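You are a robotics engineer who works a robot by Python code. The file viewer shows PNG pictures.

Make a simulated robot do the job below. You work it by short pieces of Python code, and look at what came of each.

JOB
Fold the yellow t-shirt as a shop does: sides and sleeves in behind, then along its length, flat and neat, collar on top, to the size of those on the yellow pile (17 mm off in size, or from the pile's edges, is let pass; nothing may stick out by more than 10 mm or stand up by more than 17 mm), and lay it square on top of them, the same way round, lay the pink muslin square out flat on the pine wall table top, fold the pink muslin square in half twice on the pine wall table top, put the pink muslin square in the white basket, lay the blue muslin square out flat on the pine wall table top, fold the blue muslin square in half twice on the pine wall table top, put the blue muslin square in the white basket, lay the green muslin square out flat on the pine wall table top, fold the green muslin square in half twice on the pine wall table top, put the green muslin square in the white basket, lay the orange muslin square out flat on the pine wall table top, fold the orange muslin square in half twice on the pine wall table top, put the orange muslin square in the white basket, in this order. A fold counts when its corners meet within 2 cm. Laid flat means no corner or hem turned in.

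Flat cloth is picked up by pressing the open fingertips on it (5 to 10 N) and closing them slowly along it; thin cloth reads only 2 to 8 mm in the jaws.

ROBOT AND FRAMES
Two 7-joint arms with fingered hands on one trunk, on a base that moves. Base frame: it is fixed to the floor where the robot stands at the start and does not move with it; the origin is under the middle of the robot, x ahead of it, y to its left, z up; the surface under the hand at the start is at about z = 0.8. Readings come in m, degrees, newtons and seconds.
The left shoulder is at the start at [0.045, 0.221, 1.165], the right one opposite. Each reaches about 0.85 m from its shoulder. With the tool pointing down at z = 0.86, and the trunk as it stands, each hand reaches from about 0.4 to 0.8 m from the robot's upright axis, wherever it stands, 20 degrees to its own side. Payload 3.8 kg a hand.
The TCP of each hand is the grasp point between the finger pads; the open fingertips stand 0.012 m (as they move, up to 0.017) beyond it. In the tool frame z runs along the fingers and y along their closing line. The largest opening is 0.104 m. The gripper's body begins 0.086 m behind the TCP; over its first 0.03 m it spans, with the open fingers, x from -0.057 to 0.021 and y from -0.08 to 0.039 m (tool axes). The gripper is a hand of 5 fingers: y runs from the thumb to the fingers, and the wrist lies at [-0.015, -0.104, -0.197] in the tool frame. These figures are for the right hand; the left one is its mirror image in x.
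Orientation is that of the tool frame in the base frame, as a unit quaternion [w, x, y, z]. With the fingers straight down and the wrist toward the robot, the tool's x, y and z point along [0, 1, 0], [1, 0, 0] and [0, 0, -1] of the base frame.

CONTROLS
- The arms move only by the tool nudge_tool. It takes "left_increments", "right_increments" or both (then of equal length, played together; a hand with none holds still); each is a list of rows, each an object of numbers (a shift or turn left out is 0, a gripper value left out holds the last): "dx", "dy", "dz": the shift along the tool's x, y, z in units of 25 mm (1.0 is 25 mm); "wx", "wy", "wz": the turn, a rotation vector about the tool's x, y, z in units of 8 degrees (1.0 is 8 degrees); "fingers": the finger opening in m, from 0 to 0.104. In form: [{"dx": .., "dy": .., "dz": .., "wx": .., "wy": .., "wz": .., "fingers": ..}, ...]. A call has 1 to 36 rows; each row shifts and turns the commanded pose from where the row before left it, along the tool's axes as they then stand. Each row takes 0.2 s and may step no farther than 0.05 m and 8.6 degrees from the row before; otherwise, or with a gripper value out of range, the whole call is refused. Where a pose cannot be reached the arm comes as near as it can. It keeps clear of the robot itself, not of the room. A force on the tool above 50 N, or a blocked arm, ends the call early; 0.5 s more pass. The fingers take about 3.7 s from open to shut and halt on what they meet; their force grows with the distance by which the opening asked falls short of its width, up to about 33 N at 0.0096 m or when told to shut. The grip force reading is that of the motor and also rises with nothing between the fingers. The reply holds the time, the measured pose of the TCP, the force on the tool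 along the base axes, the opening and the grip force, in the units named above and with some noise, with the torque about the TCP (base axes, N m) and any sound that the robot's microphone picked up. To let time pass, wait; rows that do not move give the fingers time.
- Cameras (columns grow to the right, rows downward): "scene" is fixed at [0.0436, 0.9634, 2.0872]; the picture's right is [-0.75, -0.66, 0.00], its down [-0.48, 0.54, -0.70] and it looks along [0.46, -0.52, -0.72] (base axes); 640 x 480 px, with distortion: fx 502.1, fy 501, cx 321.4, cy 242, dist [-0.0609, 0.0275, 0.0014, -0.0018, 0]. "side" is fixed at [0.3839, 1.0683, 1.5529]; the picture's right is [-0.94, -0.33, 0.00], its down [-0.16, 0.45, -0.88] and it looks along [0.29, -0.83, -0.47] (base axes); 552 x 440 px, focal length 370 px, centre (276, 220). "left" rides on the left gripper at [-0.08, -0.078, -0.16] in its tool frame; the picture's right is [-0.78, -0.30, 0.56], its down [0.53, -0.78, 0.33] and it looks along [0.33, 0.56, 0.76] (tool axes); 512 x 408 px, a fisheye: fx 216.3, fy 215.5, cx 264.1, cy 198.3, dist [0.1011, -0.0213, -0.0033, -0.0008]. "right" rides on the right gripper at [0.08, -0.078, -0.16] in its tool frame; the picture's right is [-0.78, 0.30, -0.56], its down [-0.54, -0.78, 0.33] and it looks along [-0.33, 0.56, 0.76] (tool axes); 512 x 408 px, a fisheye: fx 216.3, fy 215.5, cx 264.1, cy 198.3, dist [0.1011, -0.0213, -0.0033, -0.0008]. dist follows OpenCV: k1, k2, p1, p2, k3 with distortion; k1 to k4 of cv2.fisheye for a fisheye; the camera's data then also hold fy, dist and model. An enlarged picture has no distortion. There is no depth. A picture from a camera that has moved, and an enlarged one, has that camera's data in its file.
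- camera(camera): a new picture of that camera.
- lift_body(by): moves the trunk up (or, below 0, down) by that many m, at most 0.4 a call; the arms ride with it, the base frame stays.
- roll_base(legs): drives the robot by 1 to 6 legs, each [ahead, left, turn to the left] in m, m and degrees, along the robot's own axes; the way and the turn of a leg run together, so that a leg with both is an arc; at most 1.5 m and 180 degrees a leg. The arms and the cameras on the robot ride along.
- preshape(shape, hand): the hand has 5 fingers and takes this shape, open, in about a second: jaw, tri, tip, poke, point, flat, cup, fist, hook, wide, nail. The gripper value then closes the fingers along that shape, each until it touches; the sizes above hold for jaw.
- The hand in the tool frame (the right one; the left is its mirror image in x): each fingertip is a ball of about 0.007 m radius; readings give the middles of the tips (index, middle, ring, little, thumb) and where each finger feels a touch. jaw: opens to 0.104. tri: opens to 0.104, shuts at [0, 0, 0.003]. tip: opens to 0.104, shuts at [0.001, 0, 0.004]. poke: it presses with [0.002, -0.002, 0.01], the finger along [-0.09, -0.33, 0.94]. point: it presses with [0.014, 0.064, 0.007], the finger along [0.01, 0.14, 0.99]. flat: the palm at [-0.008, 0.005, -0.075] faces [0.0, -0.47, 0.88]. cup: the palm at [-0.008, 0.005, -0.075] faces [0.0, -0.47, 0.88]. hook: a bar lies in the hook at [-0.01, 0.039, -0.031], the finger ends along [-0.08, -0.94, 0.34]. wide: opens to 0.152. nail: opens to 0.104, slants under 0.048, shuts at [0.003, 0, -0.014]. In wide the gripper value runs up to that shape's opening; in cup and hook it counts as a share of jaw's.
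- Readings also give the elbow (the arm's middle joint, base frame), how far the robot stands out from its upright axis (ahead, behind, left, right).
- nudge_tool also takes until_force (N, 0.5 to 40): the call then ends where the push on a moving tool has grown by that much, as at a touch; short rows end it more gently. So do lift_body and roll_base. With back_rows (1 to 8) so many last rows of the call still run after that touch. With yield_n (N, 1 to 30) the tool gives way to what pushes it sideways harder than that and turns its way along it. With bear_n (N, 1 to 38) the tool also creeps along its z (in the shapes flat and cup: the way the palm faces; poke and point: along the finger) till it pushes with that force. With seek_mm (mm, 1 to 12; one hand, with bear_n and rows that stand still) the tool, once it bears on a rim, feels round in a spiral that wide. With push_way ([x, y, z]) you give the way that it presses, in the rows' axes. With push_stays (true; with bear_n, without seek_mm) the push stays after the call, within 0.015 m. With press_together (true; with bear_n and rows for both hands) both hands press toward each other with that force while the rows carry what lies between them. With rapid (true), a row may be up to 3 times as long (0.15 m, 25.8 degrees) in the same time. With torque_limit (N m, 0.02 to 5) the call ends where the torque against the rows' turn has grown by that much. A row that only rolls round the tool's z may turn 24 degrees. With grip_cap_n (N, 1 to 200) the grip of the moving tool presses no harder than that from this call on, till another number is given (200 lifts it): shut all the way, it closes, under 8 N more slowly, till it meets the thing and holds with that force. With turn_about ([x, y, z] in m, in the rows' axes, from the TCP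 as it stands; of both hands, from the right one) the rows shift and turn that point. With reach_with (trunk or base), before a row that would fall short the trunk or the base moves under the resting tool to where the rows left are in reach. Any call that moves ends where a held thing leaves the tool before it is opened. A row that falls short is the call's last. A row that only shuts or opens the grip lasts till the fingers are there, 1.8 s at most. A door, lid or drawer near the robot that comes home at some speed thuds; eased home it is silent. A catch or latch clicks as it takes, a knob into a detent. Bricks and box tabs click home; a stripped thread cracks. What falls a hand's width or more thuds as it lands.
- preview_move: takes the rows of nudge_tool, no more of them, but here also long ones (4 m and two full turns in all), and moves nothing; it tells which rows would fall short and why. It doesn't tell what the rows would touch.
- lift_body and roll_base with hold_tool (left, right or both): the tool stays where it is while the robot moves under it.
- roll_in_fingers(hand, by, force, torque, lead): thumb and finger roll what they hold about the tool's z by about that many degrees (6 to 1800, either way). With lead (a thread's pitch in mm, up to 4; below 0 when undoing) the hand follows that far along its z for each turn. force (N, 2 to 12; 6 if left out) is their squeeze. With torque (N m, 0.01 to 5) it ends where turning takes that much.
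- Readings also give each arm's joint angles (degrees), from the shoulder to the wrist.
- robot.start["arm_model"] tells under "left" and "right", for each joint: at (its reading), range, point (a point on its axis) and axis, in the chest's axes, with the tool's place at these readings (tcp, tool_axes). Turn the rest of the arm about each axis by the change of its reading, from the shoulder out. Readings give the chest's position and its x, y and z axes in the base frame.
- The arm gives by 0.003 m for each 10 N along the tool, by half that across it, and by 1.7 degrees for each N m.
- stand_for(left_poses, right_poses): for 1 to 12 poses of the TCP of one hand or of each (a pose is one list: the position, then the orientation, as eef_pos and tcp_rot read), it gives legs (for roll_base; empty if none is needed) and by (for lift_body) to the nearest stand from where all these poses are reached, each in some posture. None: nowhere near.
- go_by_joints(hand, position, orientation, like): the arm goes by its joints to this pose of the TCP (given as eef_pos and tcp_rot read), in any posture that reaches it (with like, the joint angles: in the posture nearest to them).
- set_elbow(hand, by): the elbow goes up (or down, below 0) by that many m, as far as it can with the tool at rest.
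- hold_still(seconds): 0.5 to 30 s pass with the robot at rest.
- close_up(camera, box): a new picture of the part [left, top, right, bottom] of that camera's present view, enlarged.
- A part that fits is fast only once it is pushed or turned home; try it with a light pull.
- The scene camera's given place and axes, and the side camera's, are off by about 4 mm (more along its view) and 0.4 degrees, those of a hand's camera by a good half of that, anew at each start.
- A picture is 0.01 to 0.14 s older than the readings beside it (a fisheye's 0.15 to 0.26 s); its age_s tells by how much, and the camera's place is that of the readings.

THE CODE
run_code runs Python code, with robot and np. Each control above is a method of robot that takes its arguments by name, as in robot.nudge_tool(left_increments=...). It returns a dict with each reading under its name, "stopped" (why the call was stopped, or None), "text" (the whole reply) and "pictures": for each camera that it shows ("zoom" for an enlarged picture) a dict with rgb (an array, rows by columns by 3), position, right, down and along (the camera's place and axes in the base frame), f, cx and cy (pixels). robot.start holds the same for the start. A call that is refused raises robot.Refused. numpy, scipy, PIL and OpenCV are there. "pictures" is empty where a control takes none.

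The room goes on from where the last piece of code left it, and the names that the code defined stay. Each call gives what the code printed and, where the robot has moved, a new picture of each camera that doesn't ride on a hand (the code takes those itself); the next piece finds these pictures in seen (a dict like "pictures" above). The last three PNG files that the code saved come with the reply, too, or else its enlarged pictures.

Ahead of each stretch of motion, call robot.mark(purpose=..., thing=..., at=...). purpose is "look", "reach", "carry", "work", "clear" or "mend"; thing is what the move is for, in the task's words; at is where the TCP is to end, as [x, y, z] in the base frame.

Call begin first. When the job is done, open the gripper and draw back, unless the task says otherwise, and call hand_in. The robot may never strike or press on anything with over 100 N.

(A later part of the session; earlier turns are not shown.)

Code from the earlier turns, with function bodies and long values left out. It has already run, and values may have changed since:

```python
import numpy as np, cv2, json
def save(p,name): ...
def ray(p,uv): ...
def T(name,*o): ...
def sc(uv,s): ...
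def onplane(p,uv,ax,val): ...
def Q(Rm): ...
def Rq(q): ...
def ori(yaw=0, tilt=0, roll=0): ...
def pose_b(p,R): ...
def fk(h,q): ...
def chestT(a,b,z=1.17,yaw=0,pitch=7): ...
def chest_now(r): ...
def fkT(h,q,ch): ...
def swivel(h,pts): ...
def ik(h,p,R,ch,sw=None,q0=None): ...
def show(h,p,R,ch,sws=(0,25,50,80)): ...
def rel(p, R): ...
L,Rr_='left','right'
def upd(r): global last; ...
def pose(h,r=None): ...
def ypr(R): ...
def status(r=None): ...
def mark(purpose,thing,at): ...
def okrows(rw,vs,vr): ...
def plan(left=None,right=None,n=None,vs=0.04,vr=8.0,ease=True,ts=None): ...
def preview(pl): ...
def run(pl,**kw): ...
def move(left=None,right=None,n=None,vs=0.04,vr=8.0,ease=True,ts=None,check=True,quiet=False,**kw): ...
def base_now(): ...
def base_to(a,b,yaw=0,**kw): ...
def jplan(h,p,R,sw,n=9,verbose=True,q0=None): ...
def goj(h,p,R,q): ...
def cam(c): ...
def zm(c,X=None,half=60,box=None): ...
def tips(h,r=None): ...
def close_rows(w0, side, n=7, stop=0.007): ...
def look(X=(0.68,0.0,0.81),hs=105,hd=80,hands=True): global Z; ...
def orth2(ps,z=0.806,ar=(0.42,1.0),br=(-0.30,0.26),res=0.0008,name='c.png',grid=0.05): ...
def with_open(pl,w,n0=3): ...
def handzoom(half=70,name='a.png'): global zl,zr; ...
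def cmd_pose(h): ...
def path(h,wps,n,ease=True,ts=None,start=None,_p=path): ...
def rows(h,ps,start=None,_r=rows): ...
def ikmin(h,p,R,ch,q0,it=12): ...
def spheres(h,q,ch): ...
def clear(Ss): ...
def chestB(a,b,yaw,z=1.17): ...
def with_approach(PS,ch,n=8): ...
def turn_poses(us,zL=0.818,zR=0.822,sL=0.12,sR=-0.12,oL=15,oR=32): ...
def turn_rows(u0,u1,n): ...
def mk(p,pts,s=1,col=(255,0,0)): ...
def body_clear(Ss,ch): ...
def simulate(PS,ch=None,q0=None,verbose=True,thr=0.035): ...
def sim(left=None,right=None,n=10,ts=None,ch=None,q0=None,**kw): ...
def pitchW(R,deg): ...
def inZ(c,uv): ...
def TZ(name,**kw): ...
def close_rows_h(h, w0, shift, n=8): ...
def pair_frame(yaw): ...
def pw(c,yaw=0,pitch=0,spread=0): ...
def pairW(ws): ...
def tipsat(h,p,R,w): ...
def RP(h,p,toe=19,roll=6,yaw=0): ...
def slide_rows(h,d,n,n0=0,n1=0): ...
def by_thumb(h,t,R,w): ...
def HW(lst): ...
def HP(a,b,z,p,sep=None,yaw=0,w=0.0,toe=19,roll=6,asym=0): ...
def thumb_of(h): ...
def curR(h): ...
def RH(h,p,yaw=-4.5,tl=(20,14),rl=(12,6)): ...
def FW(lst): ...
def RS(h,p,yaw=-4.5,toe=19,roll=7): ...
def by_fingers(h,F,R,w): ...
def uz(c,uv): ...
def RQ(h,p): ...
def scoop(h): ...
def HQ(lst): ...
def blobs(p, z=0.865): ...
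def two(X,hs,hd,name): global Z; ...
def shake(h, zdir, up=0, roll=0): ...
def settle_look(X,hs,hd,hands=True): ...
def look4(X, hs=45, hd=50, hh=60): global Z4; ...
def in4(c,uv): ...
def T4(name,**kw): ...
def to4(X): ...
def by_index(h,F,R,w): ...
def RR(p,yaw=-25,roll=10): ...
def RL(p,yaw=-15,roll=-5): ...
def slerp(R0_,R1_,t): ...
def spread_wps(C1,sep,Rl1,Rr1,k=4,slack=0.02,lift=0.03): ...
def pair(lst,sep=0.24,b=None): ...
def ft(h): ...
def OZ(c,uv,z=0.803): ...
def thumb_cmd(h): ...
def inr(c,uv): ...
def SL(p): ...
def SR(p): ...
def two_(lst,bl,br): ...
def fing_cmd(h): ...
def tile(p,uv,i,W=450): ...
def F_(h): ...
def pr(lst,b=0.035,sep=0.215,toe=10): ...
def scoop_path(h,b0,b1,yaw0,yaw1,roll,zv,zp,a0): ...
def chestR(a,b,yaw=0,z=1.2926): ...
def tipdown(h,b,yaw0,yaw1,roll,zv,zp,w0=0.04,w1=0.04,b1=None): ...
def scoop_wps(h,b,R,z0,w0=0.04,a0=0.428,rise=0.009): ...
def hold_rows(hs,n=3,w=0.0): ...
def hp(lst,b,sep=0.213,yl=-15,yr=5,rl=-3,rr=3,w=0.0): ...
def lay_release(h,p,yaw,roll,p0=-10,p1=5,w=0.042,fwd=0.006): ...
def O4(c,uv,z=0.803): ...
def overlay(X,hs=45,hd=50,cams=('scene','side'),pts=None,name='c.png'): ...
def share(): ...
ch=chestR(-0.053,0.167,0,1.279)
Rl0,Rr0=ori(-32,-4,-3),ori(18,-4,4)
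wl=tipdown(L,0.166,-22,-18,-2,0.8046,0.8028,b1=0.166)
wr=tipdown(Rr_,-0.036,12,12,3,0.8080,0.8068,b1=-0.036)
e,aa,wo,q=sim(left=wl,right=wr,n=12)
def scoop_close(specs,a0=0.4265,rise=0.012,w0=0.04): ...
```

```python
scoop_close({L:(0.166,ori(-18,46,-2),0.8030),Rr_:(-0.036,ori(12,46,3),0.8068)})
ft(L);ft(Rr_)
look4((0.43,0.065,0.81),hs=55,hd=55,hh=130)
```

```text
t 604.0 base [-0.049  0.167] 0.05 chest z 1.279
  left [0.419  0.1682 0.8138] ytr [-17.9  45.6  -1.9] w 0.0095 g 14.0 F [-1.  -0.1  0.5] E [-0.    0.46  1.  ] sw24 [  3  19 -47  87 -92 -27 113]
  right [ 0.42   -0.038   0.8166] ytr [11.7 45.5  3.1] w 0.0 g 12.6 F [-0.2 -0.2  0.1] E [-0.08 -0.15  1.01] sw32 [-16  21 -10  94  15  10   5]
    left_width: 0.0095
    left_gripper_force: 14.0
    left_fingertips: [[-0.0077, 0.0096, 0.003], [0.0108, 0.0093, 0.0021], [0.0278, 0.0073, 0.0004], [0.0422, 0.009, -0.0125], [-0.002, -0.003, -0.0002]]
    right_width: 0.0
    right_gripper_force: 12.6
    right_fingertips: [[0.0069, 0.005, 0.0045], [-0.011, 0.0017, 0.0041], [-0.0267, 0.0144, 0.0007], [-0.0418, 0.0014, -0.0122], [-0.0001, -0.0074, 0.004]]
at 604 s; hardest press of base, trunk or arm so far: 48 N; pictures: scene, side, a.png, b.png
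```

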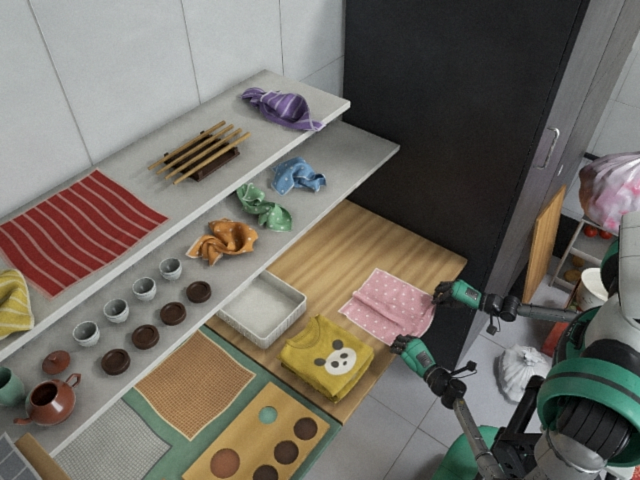

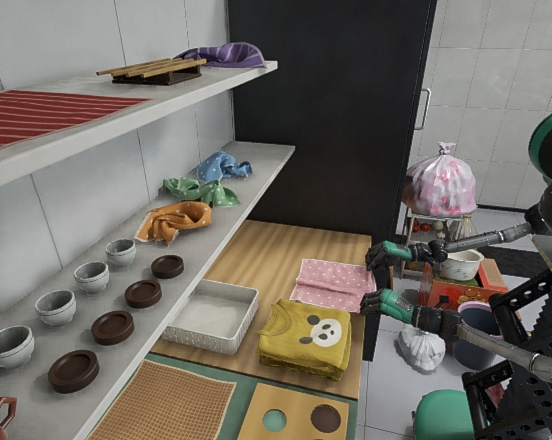

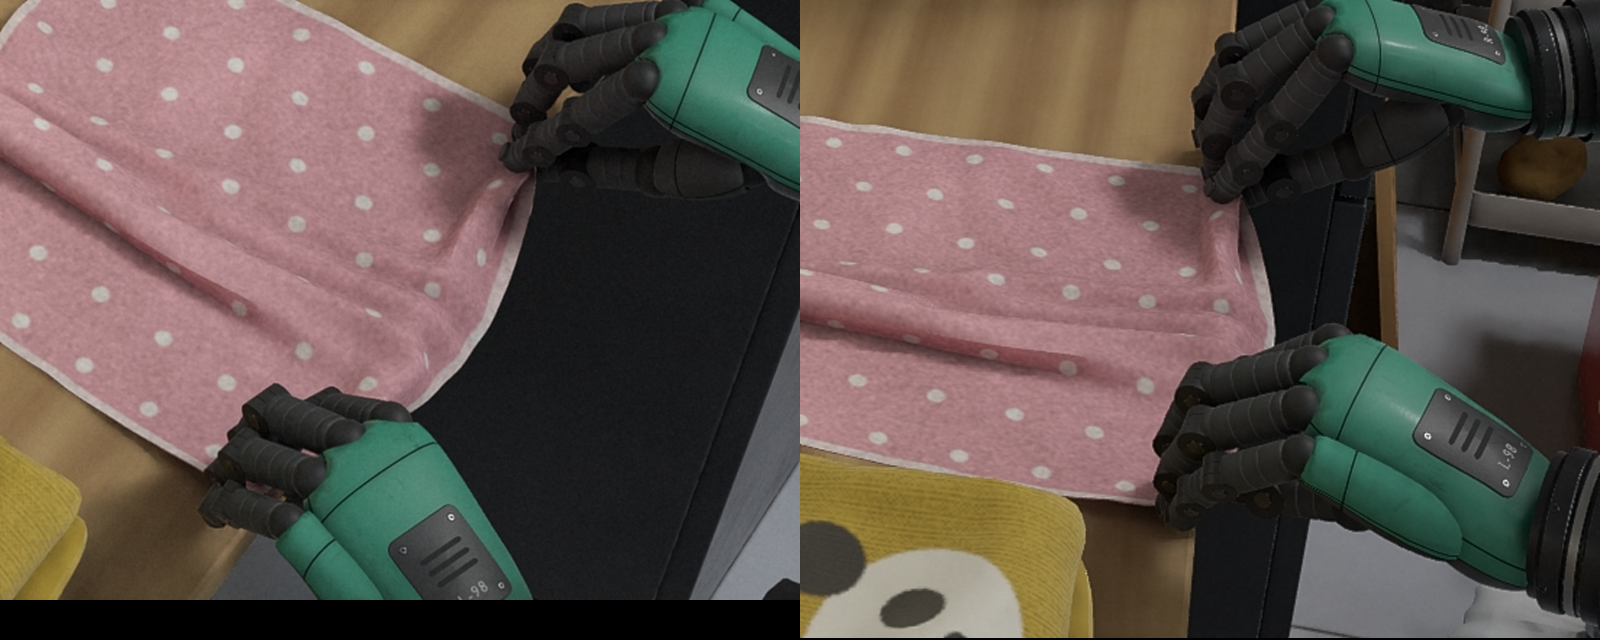

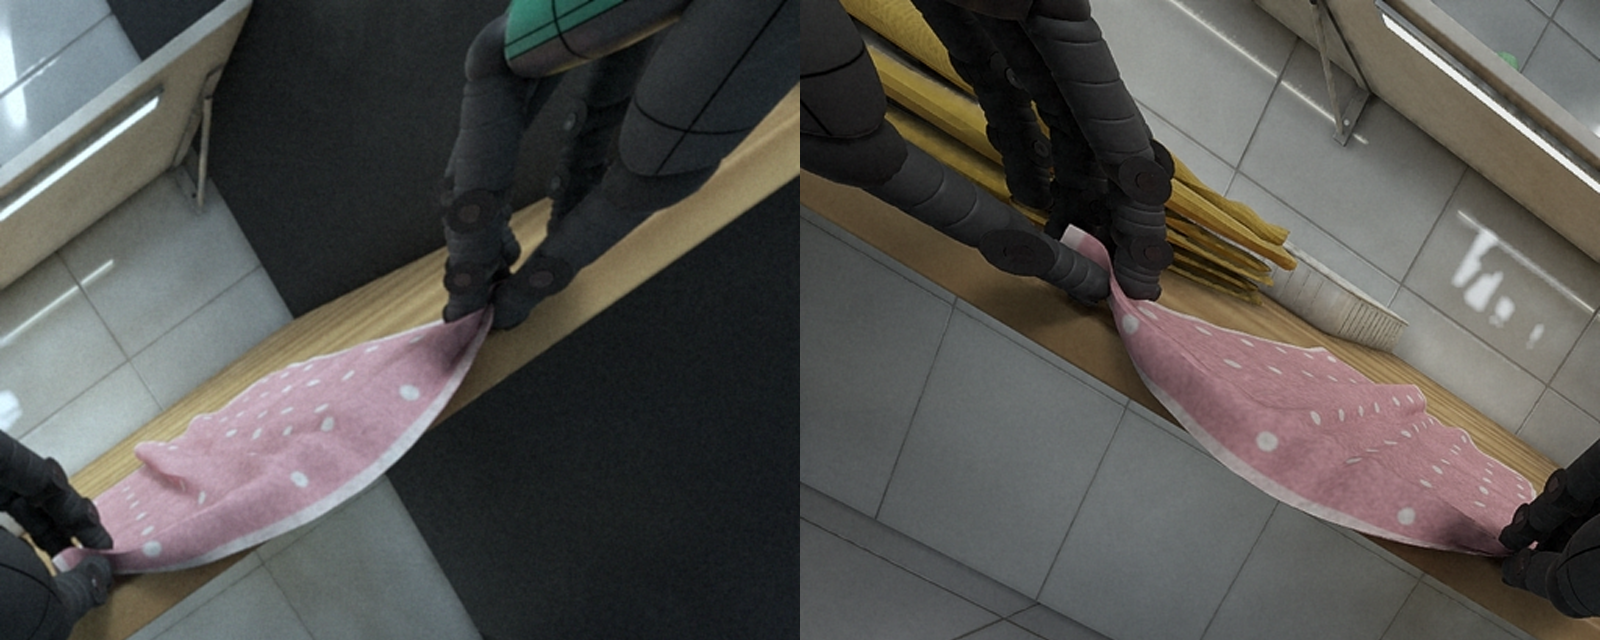

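```python
pl_=pose(L)[0]; pr_=pose(Rr_)[0]
ims=[]
for c,X,hh in(('right',pl_,35),('left',pl_,35),('left',pr_,35),('right',pr_,35)):
    p=zm(c,X,hh); ims.append(cv2.resize(p['rgb'],(700,558),interpolation=cv2.INTER_CUBIC))
im=np.vstack([np.hstack(ims[:2]),np.hstack(ims[2:])]); im=(255*(im/255.)**0.65).astype(np.uint8); save(im,'a.png')
```

```text
at 604 s; hardest press of base, trunk or arm so far: 48 N; pictures: a.png
```

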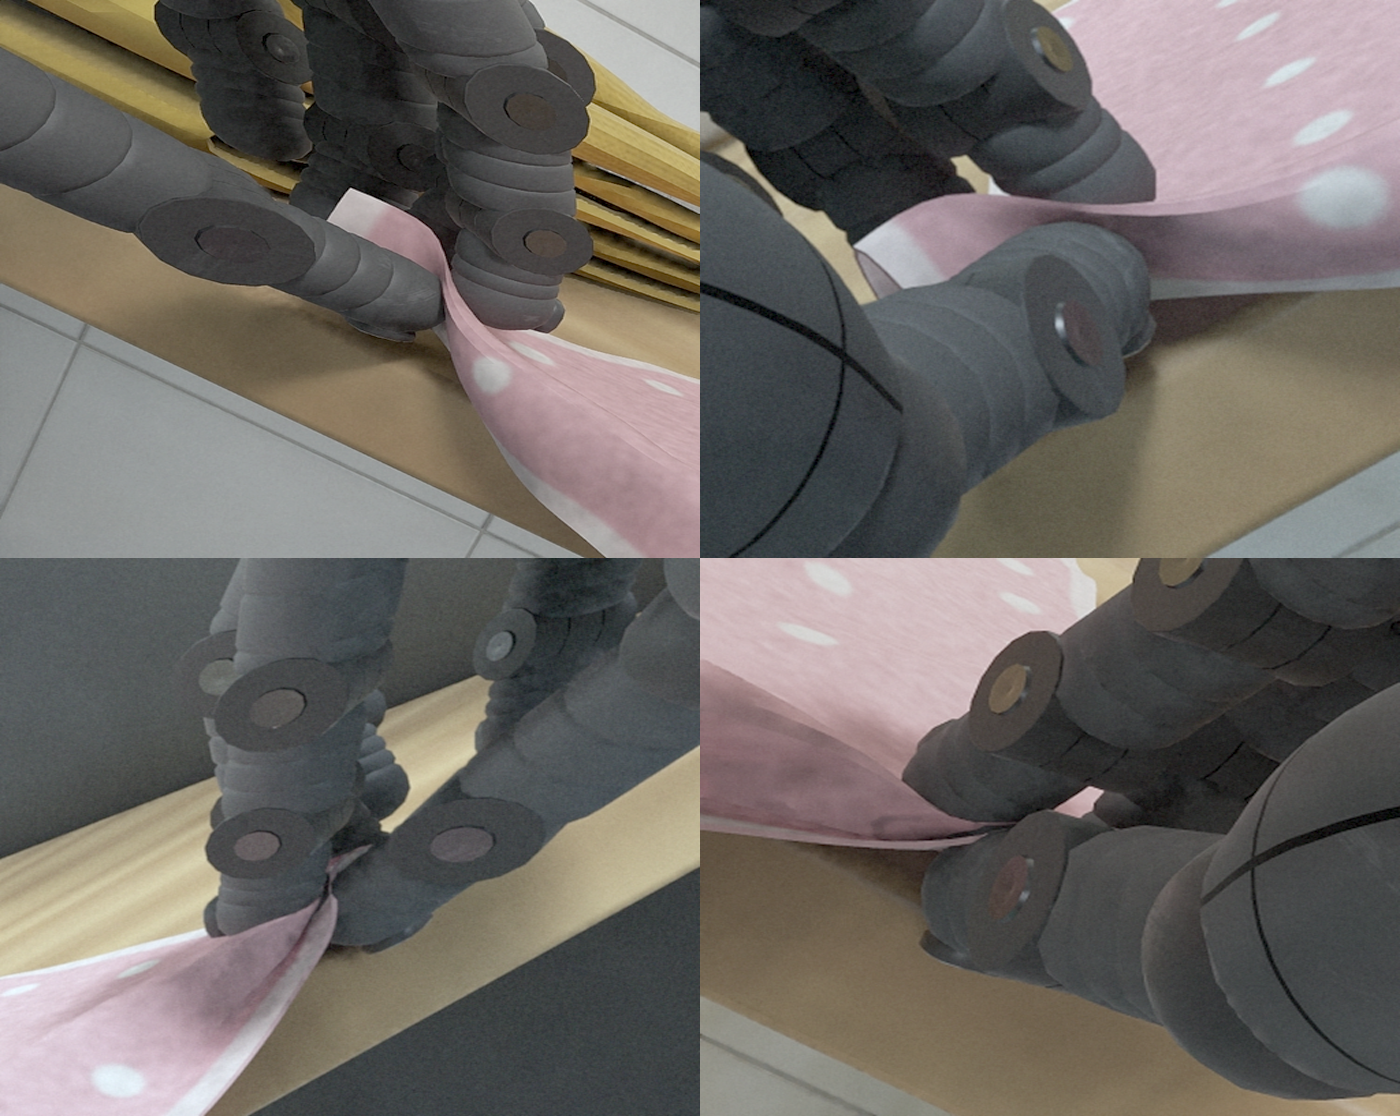

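```python
mark('mend','pink muslin square',(0.43,0.17,0.79))
SP={L:(0.166,ori(-18,46,-2),0.8030),Rr_:(-0.036,ori(12,46,3),0.8068)}
W={h:[by_fingers(h,(0.428,b,z+0.008),R,0.014),by_fingers(h,(0.432,b,z+0.001),R,0.026),by_fingers(h,(0.436,b,z),R,0.036),by_fingers(h,(0.452,b,z),R,0.042)] for h,(b,R,z) in SP.items()}
move(**W,n=10,ease=False,ts=[0.25,0.5,0.7,1])
def grips(hh=45):
    pl_=pose(L)[0]; pr_=pose(Rr_)[0]; ims=[]
    for c,X in(('right',pl_),('left',pl_),('left',pr_),('right',pr_)):
        p=zm(c,X,hh); ims.append(cv2.resize(p['rgb'],(700,558),interpolation=cv2.INTER_CUBIC))
    im=np.vstack([np.hstack(ims[:2]),np.hstack(ims[2:])]); im=(255*(im/255.)**0.65).astype(np.uint8); save(im,'c.png')
look4((0.43,0.065,0.80),hs=55,hd=55,hh=130); grips(60)
```

```text
t 607.6 base [-0.049  0.167] 0.05 chest z 1.279
  left [0.4305 0.1718 0.7865] ytr [-17.8  46.2  -2.2] w 0.0416 g 0.1 F [-1.   0.7  4.4] E [0.02 0.46 1.  ] sw29 [  8  18 -52  78 -99 -30 125]
  right [ 0.4297 -0.0393  0.792 ] ytr [12.4 46.6  3.1] w 0.0423 g 0.0 F [ 1.  -0.2  5.6] E [-0.06 -0.15  1.  ] sw34 [-12  21 -13  85  15  16   6]
at 608 s; hardest press of base, trunk or arm so far: 48 N; pictures: scene, side, a.png, b.png, c.png
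```

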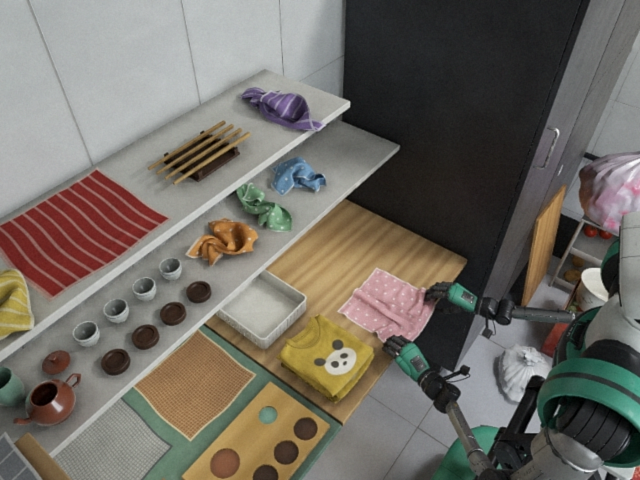

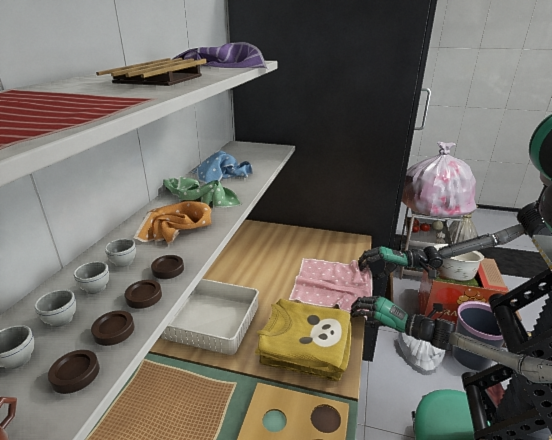

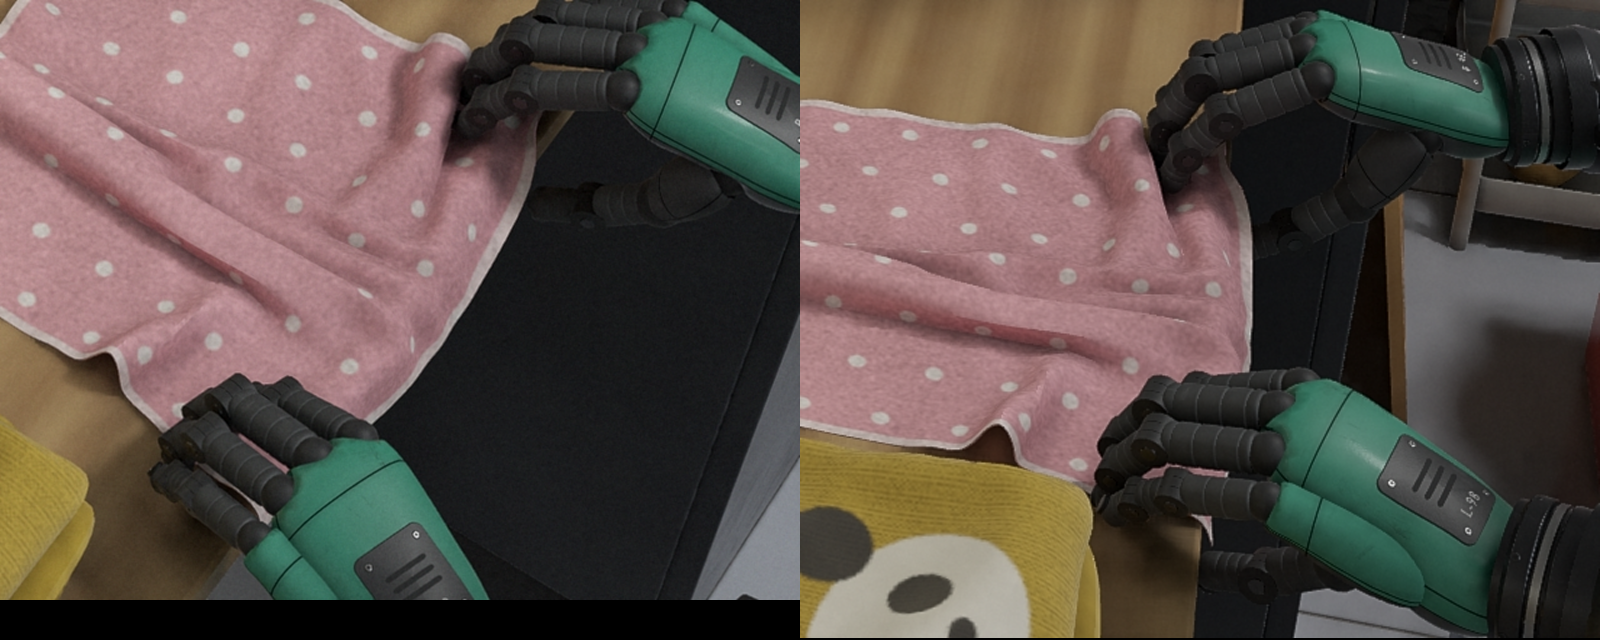

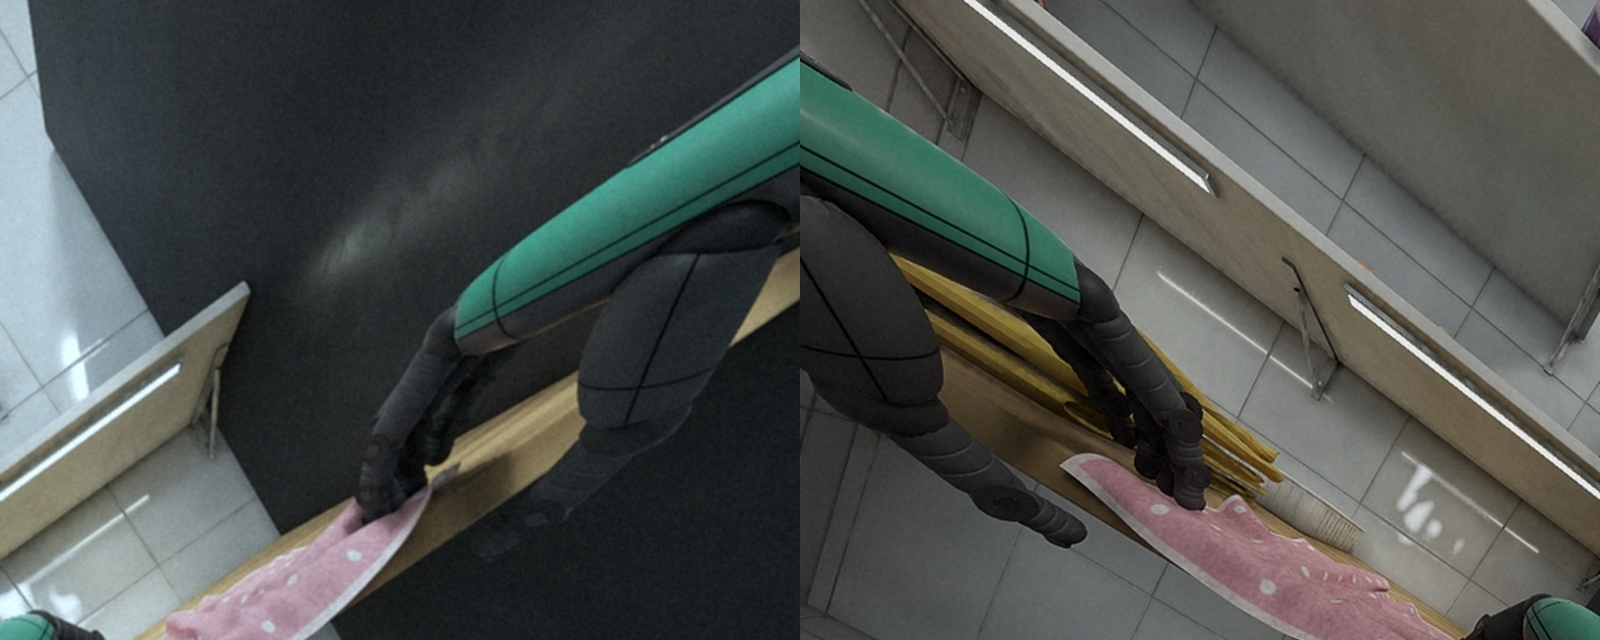

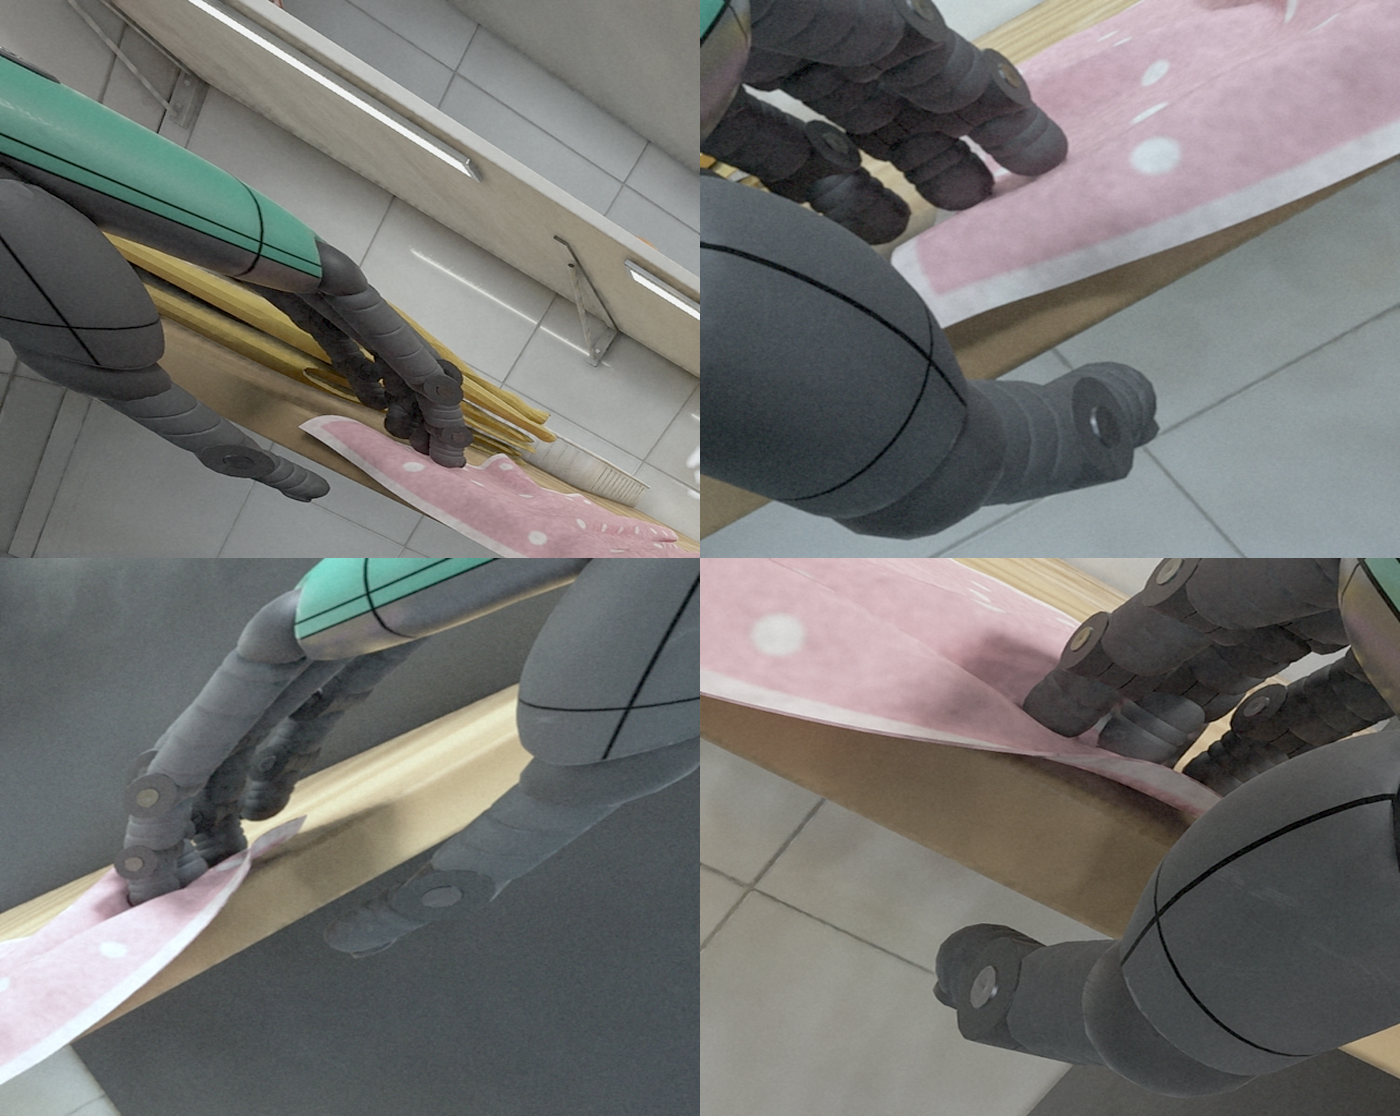

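```python
GZ={}
def grips(hh=45,Xl=None,Xr=None,gam=0.65):
    pl_=pose(L)[0] if Xl is None else Xl; pr_=pose(Rr_)[0] if Xr is None else Xr; ims=[]
    for k,(c,X) in enumerate((('right',pl_),('left',pl_),('left',pr_),('right',pr_))):
        p=zm(c,X,hh); GZ[k]=p; ims.append(cv2.resize(p['rgb'],(700,558),interpolation=cv2.INTER_CUBIC))
    im=np.vstack([np.hstack(ims[:2]),np.hstack(ims[2:])]); im=(255*(im/255.)**gam).astype(np.uint8); save(im,'c.png')
def inG(uv):
    k=int(uv[0]>=700)+2*int(uv[1]>=558); p=GZ[k]; s=700/p['rgb'].shape[1]
    return (p,sc((uv[0]%700,uv[1]%558),s))
def TG(name,*uvs): return T(name,*[inG(u) for u in uvs])
T4('L corner',side=(1212,543),right=(1060,466))
grips(42,Xl=(0.425,0.17,0.795),Xr=(0.425,-0.04,0.795))
print(tipsat(L,*pose(L),0.042),tipsat(Rr_,*pose(Rr_),0.042))
```

```text
L corner [0.4194 0.1974 0.7945] [array([2.5, 3.2]), array([4.3, 0.4])]
[[0.45  0.16  0.804]
 [0.455 0.176 0.804]
 [0.458 0.193 0.806]
 [0.452 0.211 0.815]
 [0.412 0.177 0.764]] [[ 0.45  -0.03   0.81 ]
 [ 0.454 -0.046  0.809]
 [ 0.455 -0.063  0.812]
 [ 0.447 -0.081  0.82 ]
 [ 0.411 -0.042  0.77 ]]
at 608 s; hardest press of base, trunk or arm so far: 48 N; pictures: c.png
```

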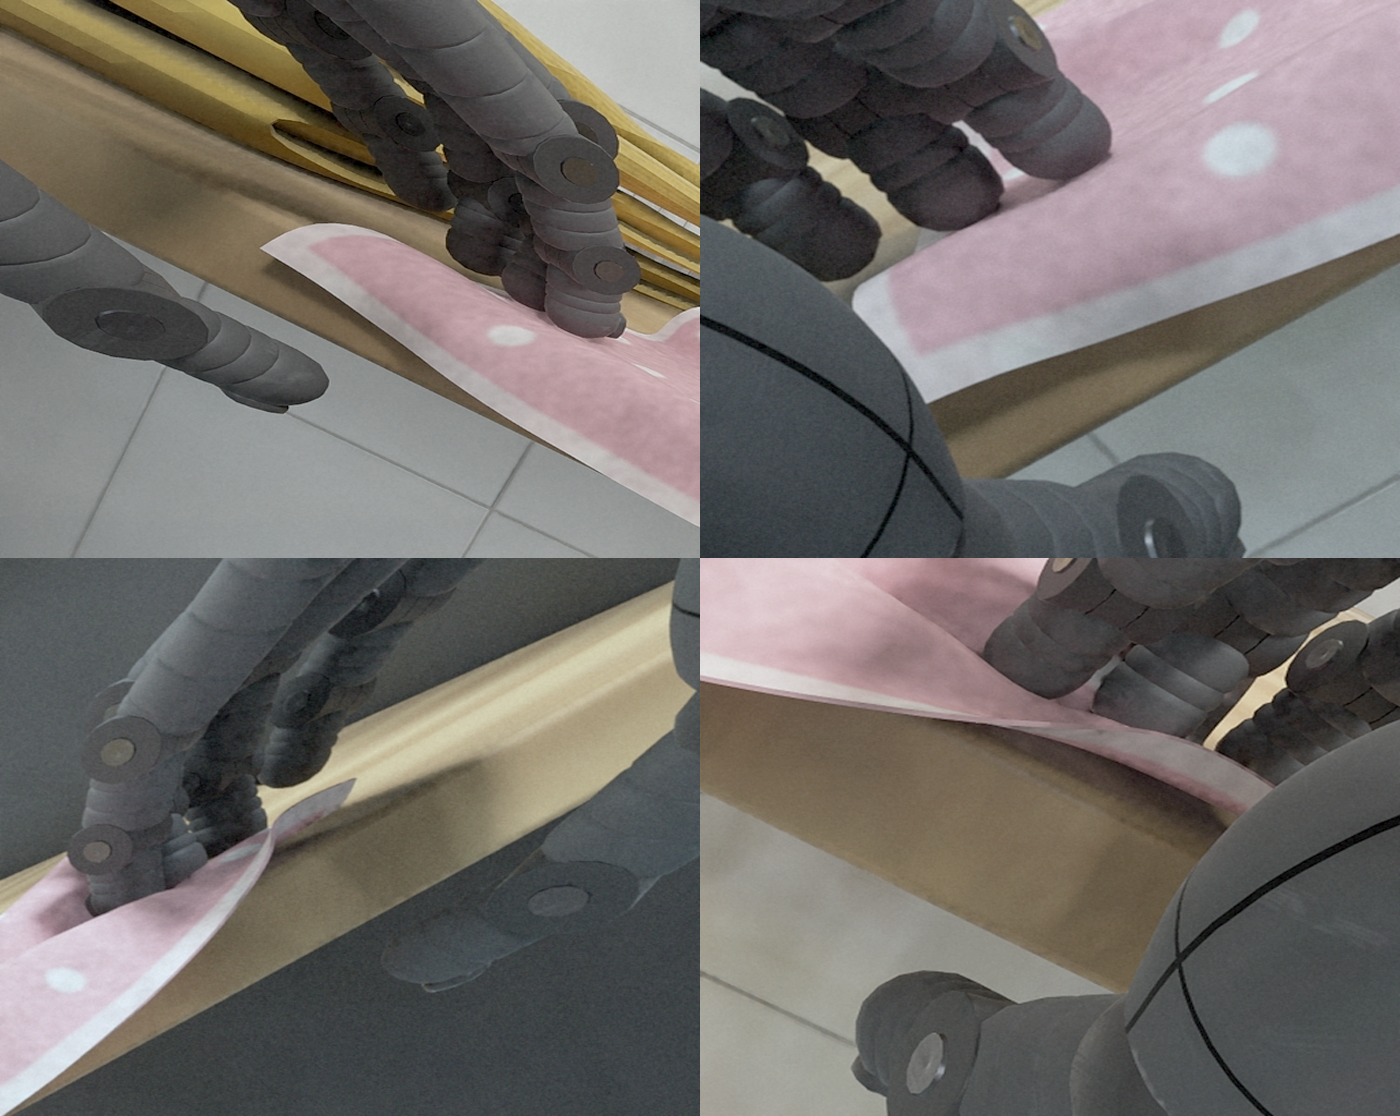

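```python
mark('work','pink muslin square',(0.42,0.168,0.81))
SP={L:(0.166,ori(-18,48,-2),0.8030),Rr_:(-0.036,ori(12,48,3),0.8070)}
W={h:[by_fingers(h,(0.443,b,z),R,0.029),by_fingers(h,(0.436,b,z),R,0.018)] for h,(b,R,z) in SP.items()}
move(**W,n=6,ease=False,ts=[0.5,1])
grips(42,Xl=(0.42,0.17,0.795),Xr=(0.42,-0.04,0.795))
```

```text
t 609.3 base [-0.049  0.167] 0.05 chest z 1.279
  left [0.4224 0.1696 0.7946] ytr [-18.   48.   -1.9] w 0.0217 g 8.1 F [-1.2 -0.   1.8] E [0.01 0.46 1.  ] sw29 [   7   19  -52   80 -100  -32  126]
  right [ 0.4226 -0.0385  0.7993] ytr [11.9 47.5  3.1] w 0.0217 g 3.8 F [0.9 0.  3.4] E [-0.07 -0.15  1.  ] sw32 [-14  20 -12  87  15  17   5]
at 611 s; hardest press of base, trunk or arm so far: 48 N; pictures: scene, side, c.png
```

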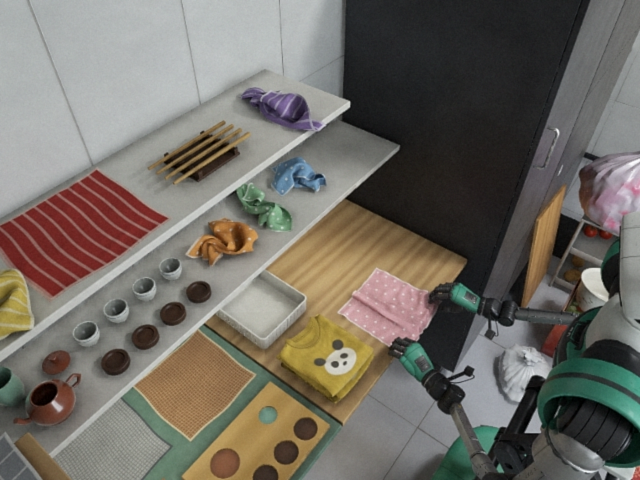

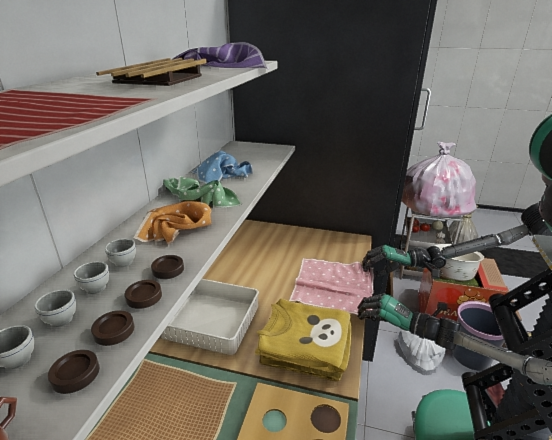

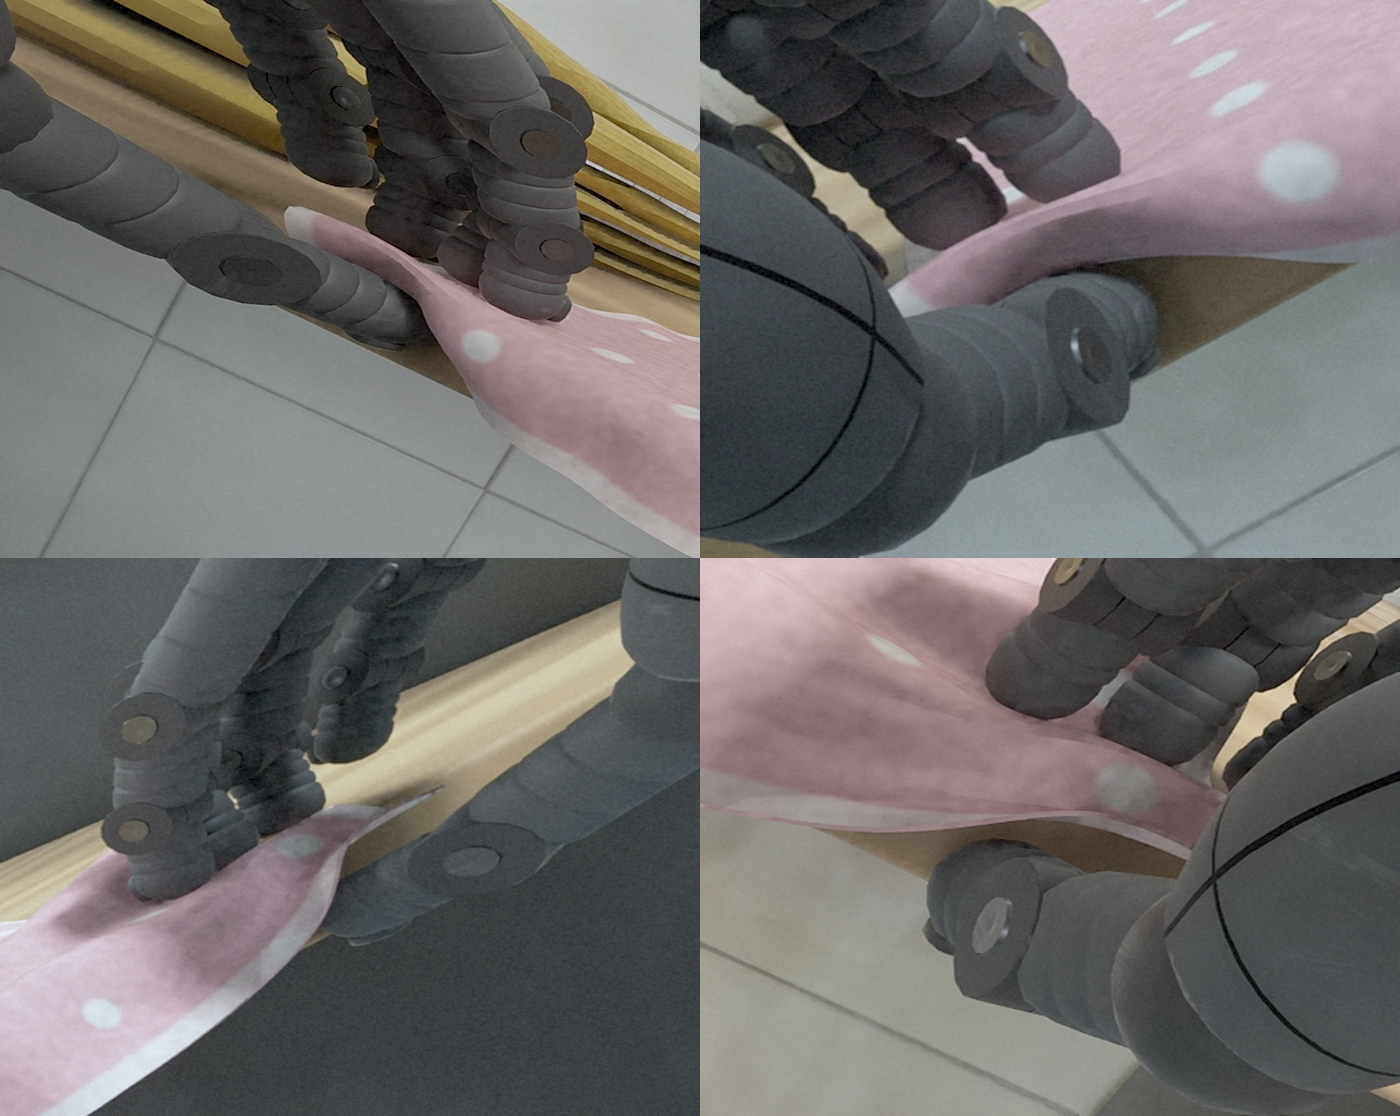

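```python
mark('mend','pink muslin square',(0.425,0.168,0.80))
bl,Rl,zl=0.166,ori(-18,46,-2),0.8030; br,Rr,zr=SP[Rr_]
wl=[by_fingers(L,(0.440,bl,zl),Rl,0.030),by_fingers(L,(0.457,bl,zl),Rl,0.052),by_fingers(L,(0.456,bl,zl+0.007),Rl,0.052),by_fingers(L,(0.4455,bl,zl+0.007),Rl,0.046),by_fingers(L,(0.4455,bl,zl),Rl,0.046)]
wr=[by_fingers(Rr_,(0.431,br,zr+0.001),Rr,0.012),by_fingers(Rr_,(0.427,br,zr+0.005),Rr,0.005),by_fingers(Rr_,(0.426,br,zr+0.011),Rr,0.0),by_fingers(Rr_,(0.426,br,zr+0.012),Rr,0.0),by_fingers(Rr_,(0.426,br,zr+0.012),Rr,0.0)]
move(left=wl,right=wr,n=13,ease=False,ts=[2/13,6/13,8/13,11/13,1]); ft(Rr_)
grips(42,Xl=(0.42,0.17,0.795),Xr=(0.42,-0.04,0.81))
```

```text
t 613.7 base [-0.049  0.167] 0.05 chest z 1.279
  left [0.4231 0.1722 0.7847] ytr [-18.1  45.9  -1.9] w 0.0469 g 0.1 F [-0.9  0.4  2.3] E [0.01 0.46 1.  ] sw29 [  7  19 -52  79 -98 -31 124]
  right [ 0.4182 -0.0374  0.8168] ytr [12.  47.9  2.9] w 0.0056 g 14.7 F [-0.  -0.1 -0.1] E [-0.08 -0.15  1.01] sw32 [-16  20 -11  92  15  14   5]
    right_width: 0.0056
    right_gripper_force: 14.7
    right_fingertips: [[0.0049, 0.0091, 0.0045], [-0.0105, 0.0062, 0.0031], [-0.0275, 0.0082, 0.0006], [-0.043, 0.0065, -0.0126], [0.0011, -0.0029, 0.0001]]
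at 614 s; hardest press of base, trunk or arm so far: 48 N; pictures: scene, side, c.png
```

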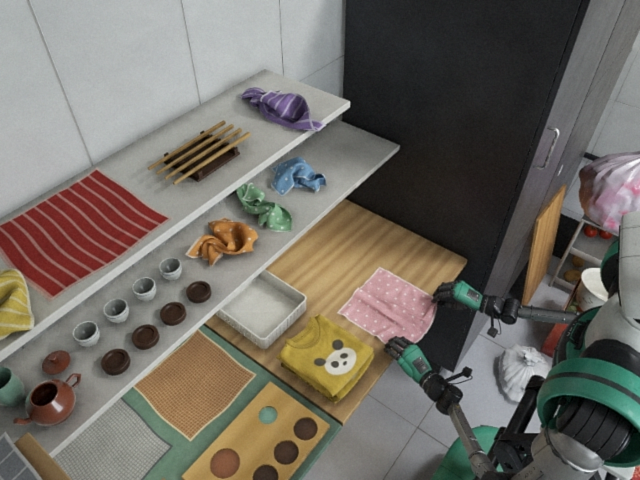

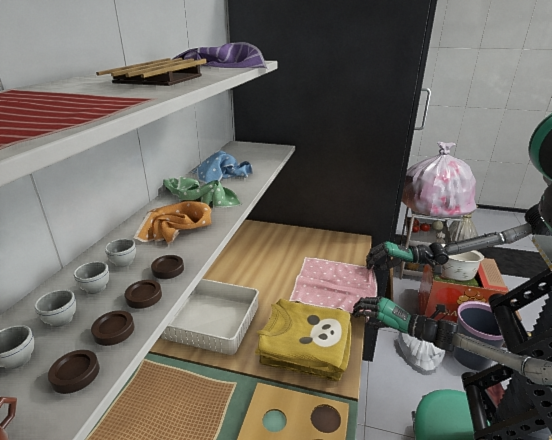

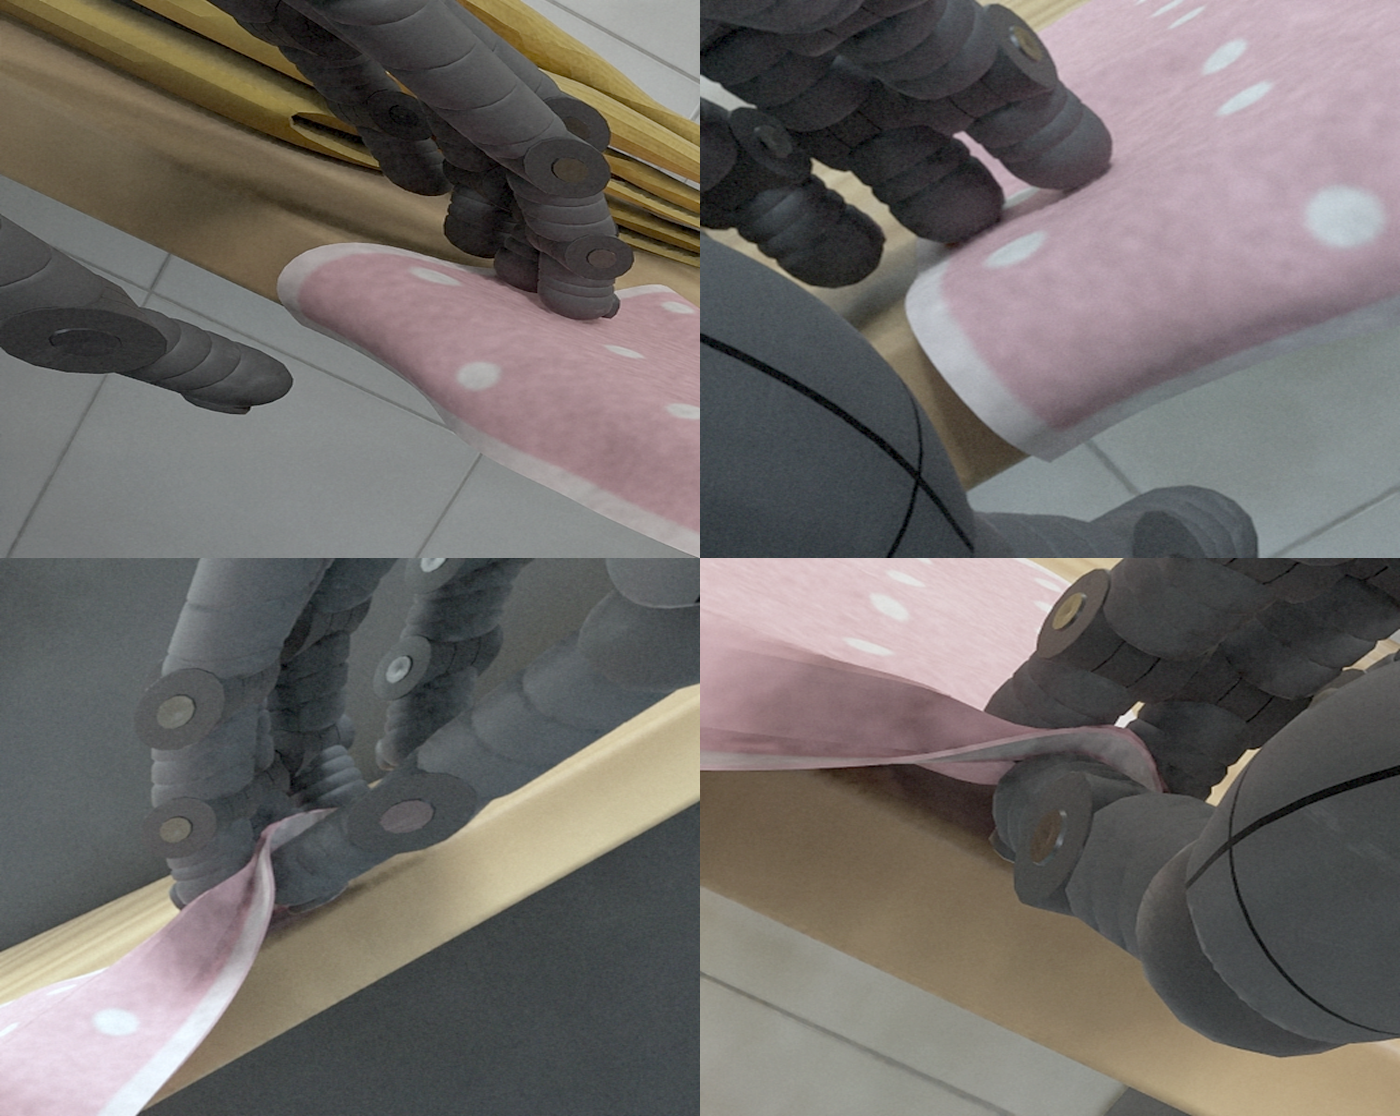

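```python
TG('dot',(479,376),(1345,215)); TG('dot2',(432,275),(1015,247)); TG('corner',(293,316),(1050,460))
look4((0.42,0.17,0.79),hs=22,hd=20,hh=60)
p=GZ[1]
# table edge bottom line seen by left camera, intersected with plane a=0.426
for uv in[(970,490),(1030,457)]:
    pp,px=inG(uv); d=ray(pp,np.array(px)); o=np.array(pp['position']); t=(0.426-o[0])/d[0]; print((o+d*t).round(4))
ft(L)
```

```text
dot [0.3894 0.139  0.806 ] [array([-20.4,  25.4]), array([-41.4, -51.4])]
dot2 [0.4042 0.1658 0.8157] [array([-11.3,  18.5]), array([-28.2, -33.4])]
corner [0.3937 0.1737 0.7988] [array([-12.7,  16.1]), array([-25.3, -31. ])]
[0.426  0.1877 0.786 ]
[0.426  0.1801 0.7851]
    left_width: 0.0469
    left_gripper_force: 0.1
    left_fingertips: [[-0.0058, 0.0307, 0.0042], [0.011, 0.0311, 0.0041], [0.0277, 0.031, 0.0005], [0.0409, 0.0319, -0.012], [-0.0007, -0.0309, 0.0032]]
at 614 s; hardest press of base, trunk or arm so far: 48 N; pictures: a.png, b.png
```

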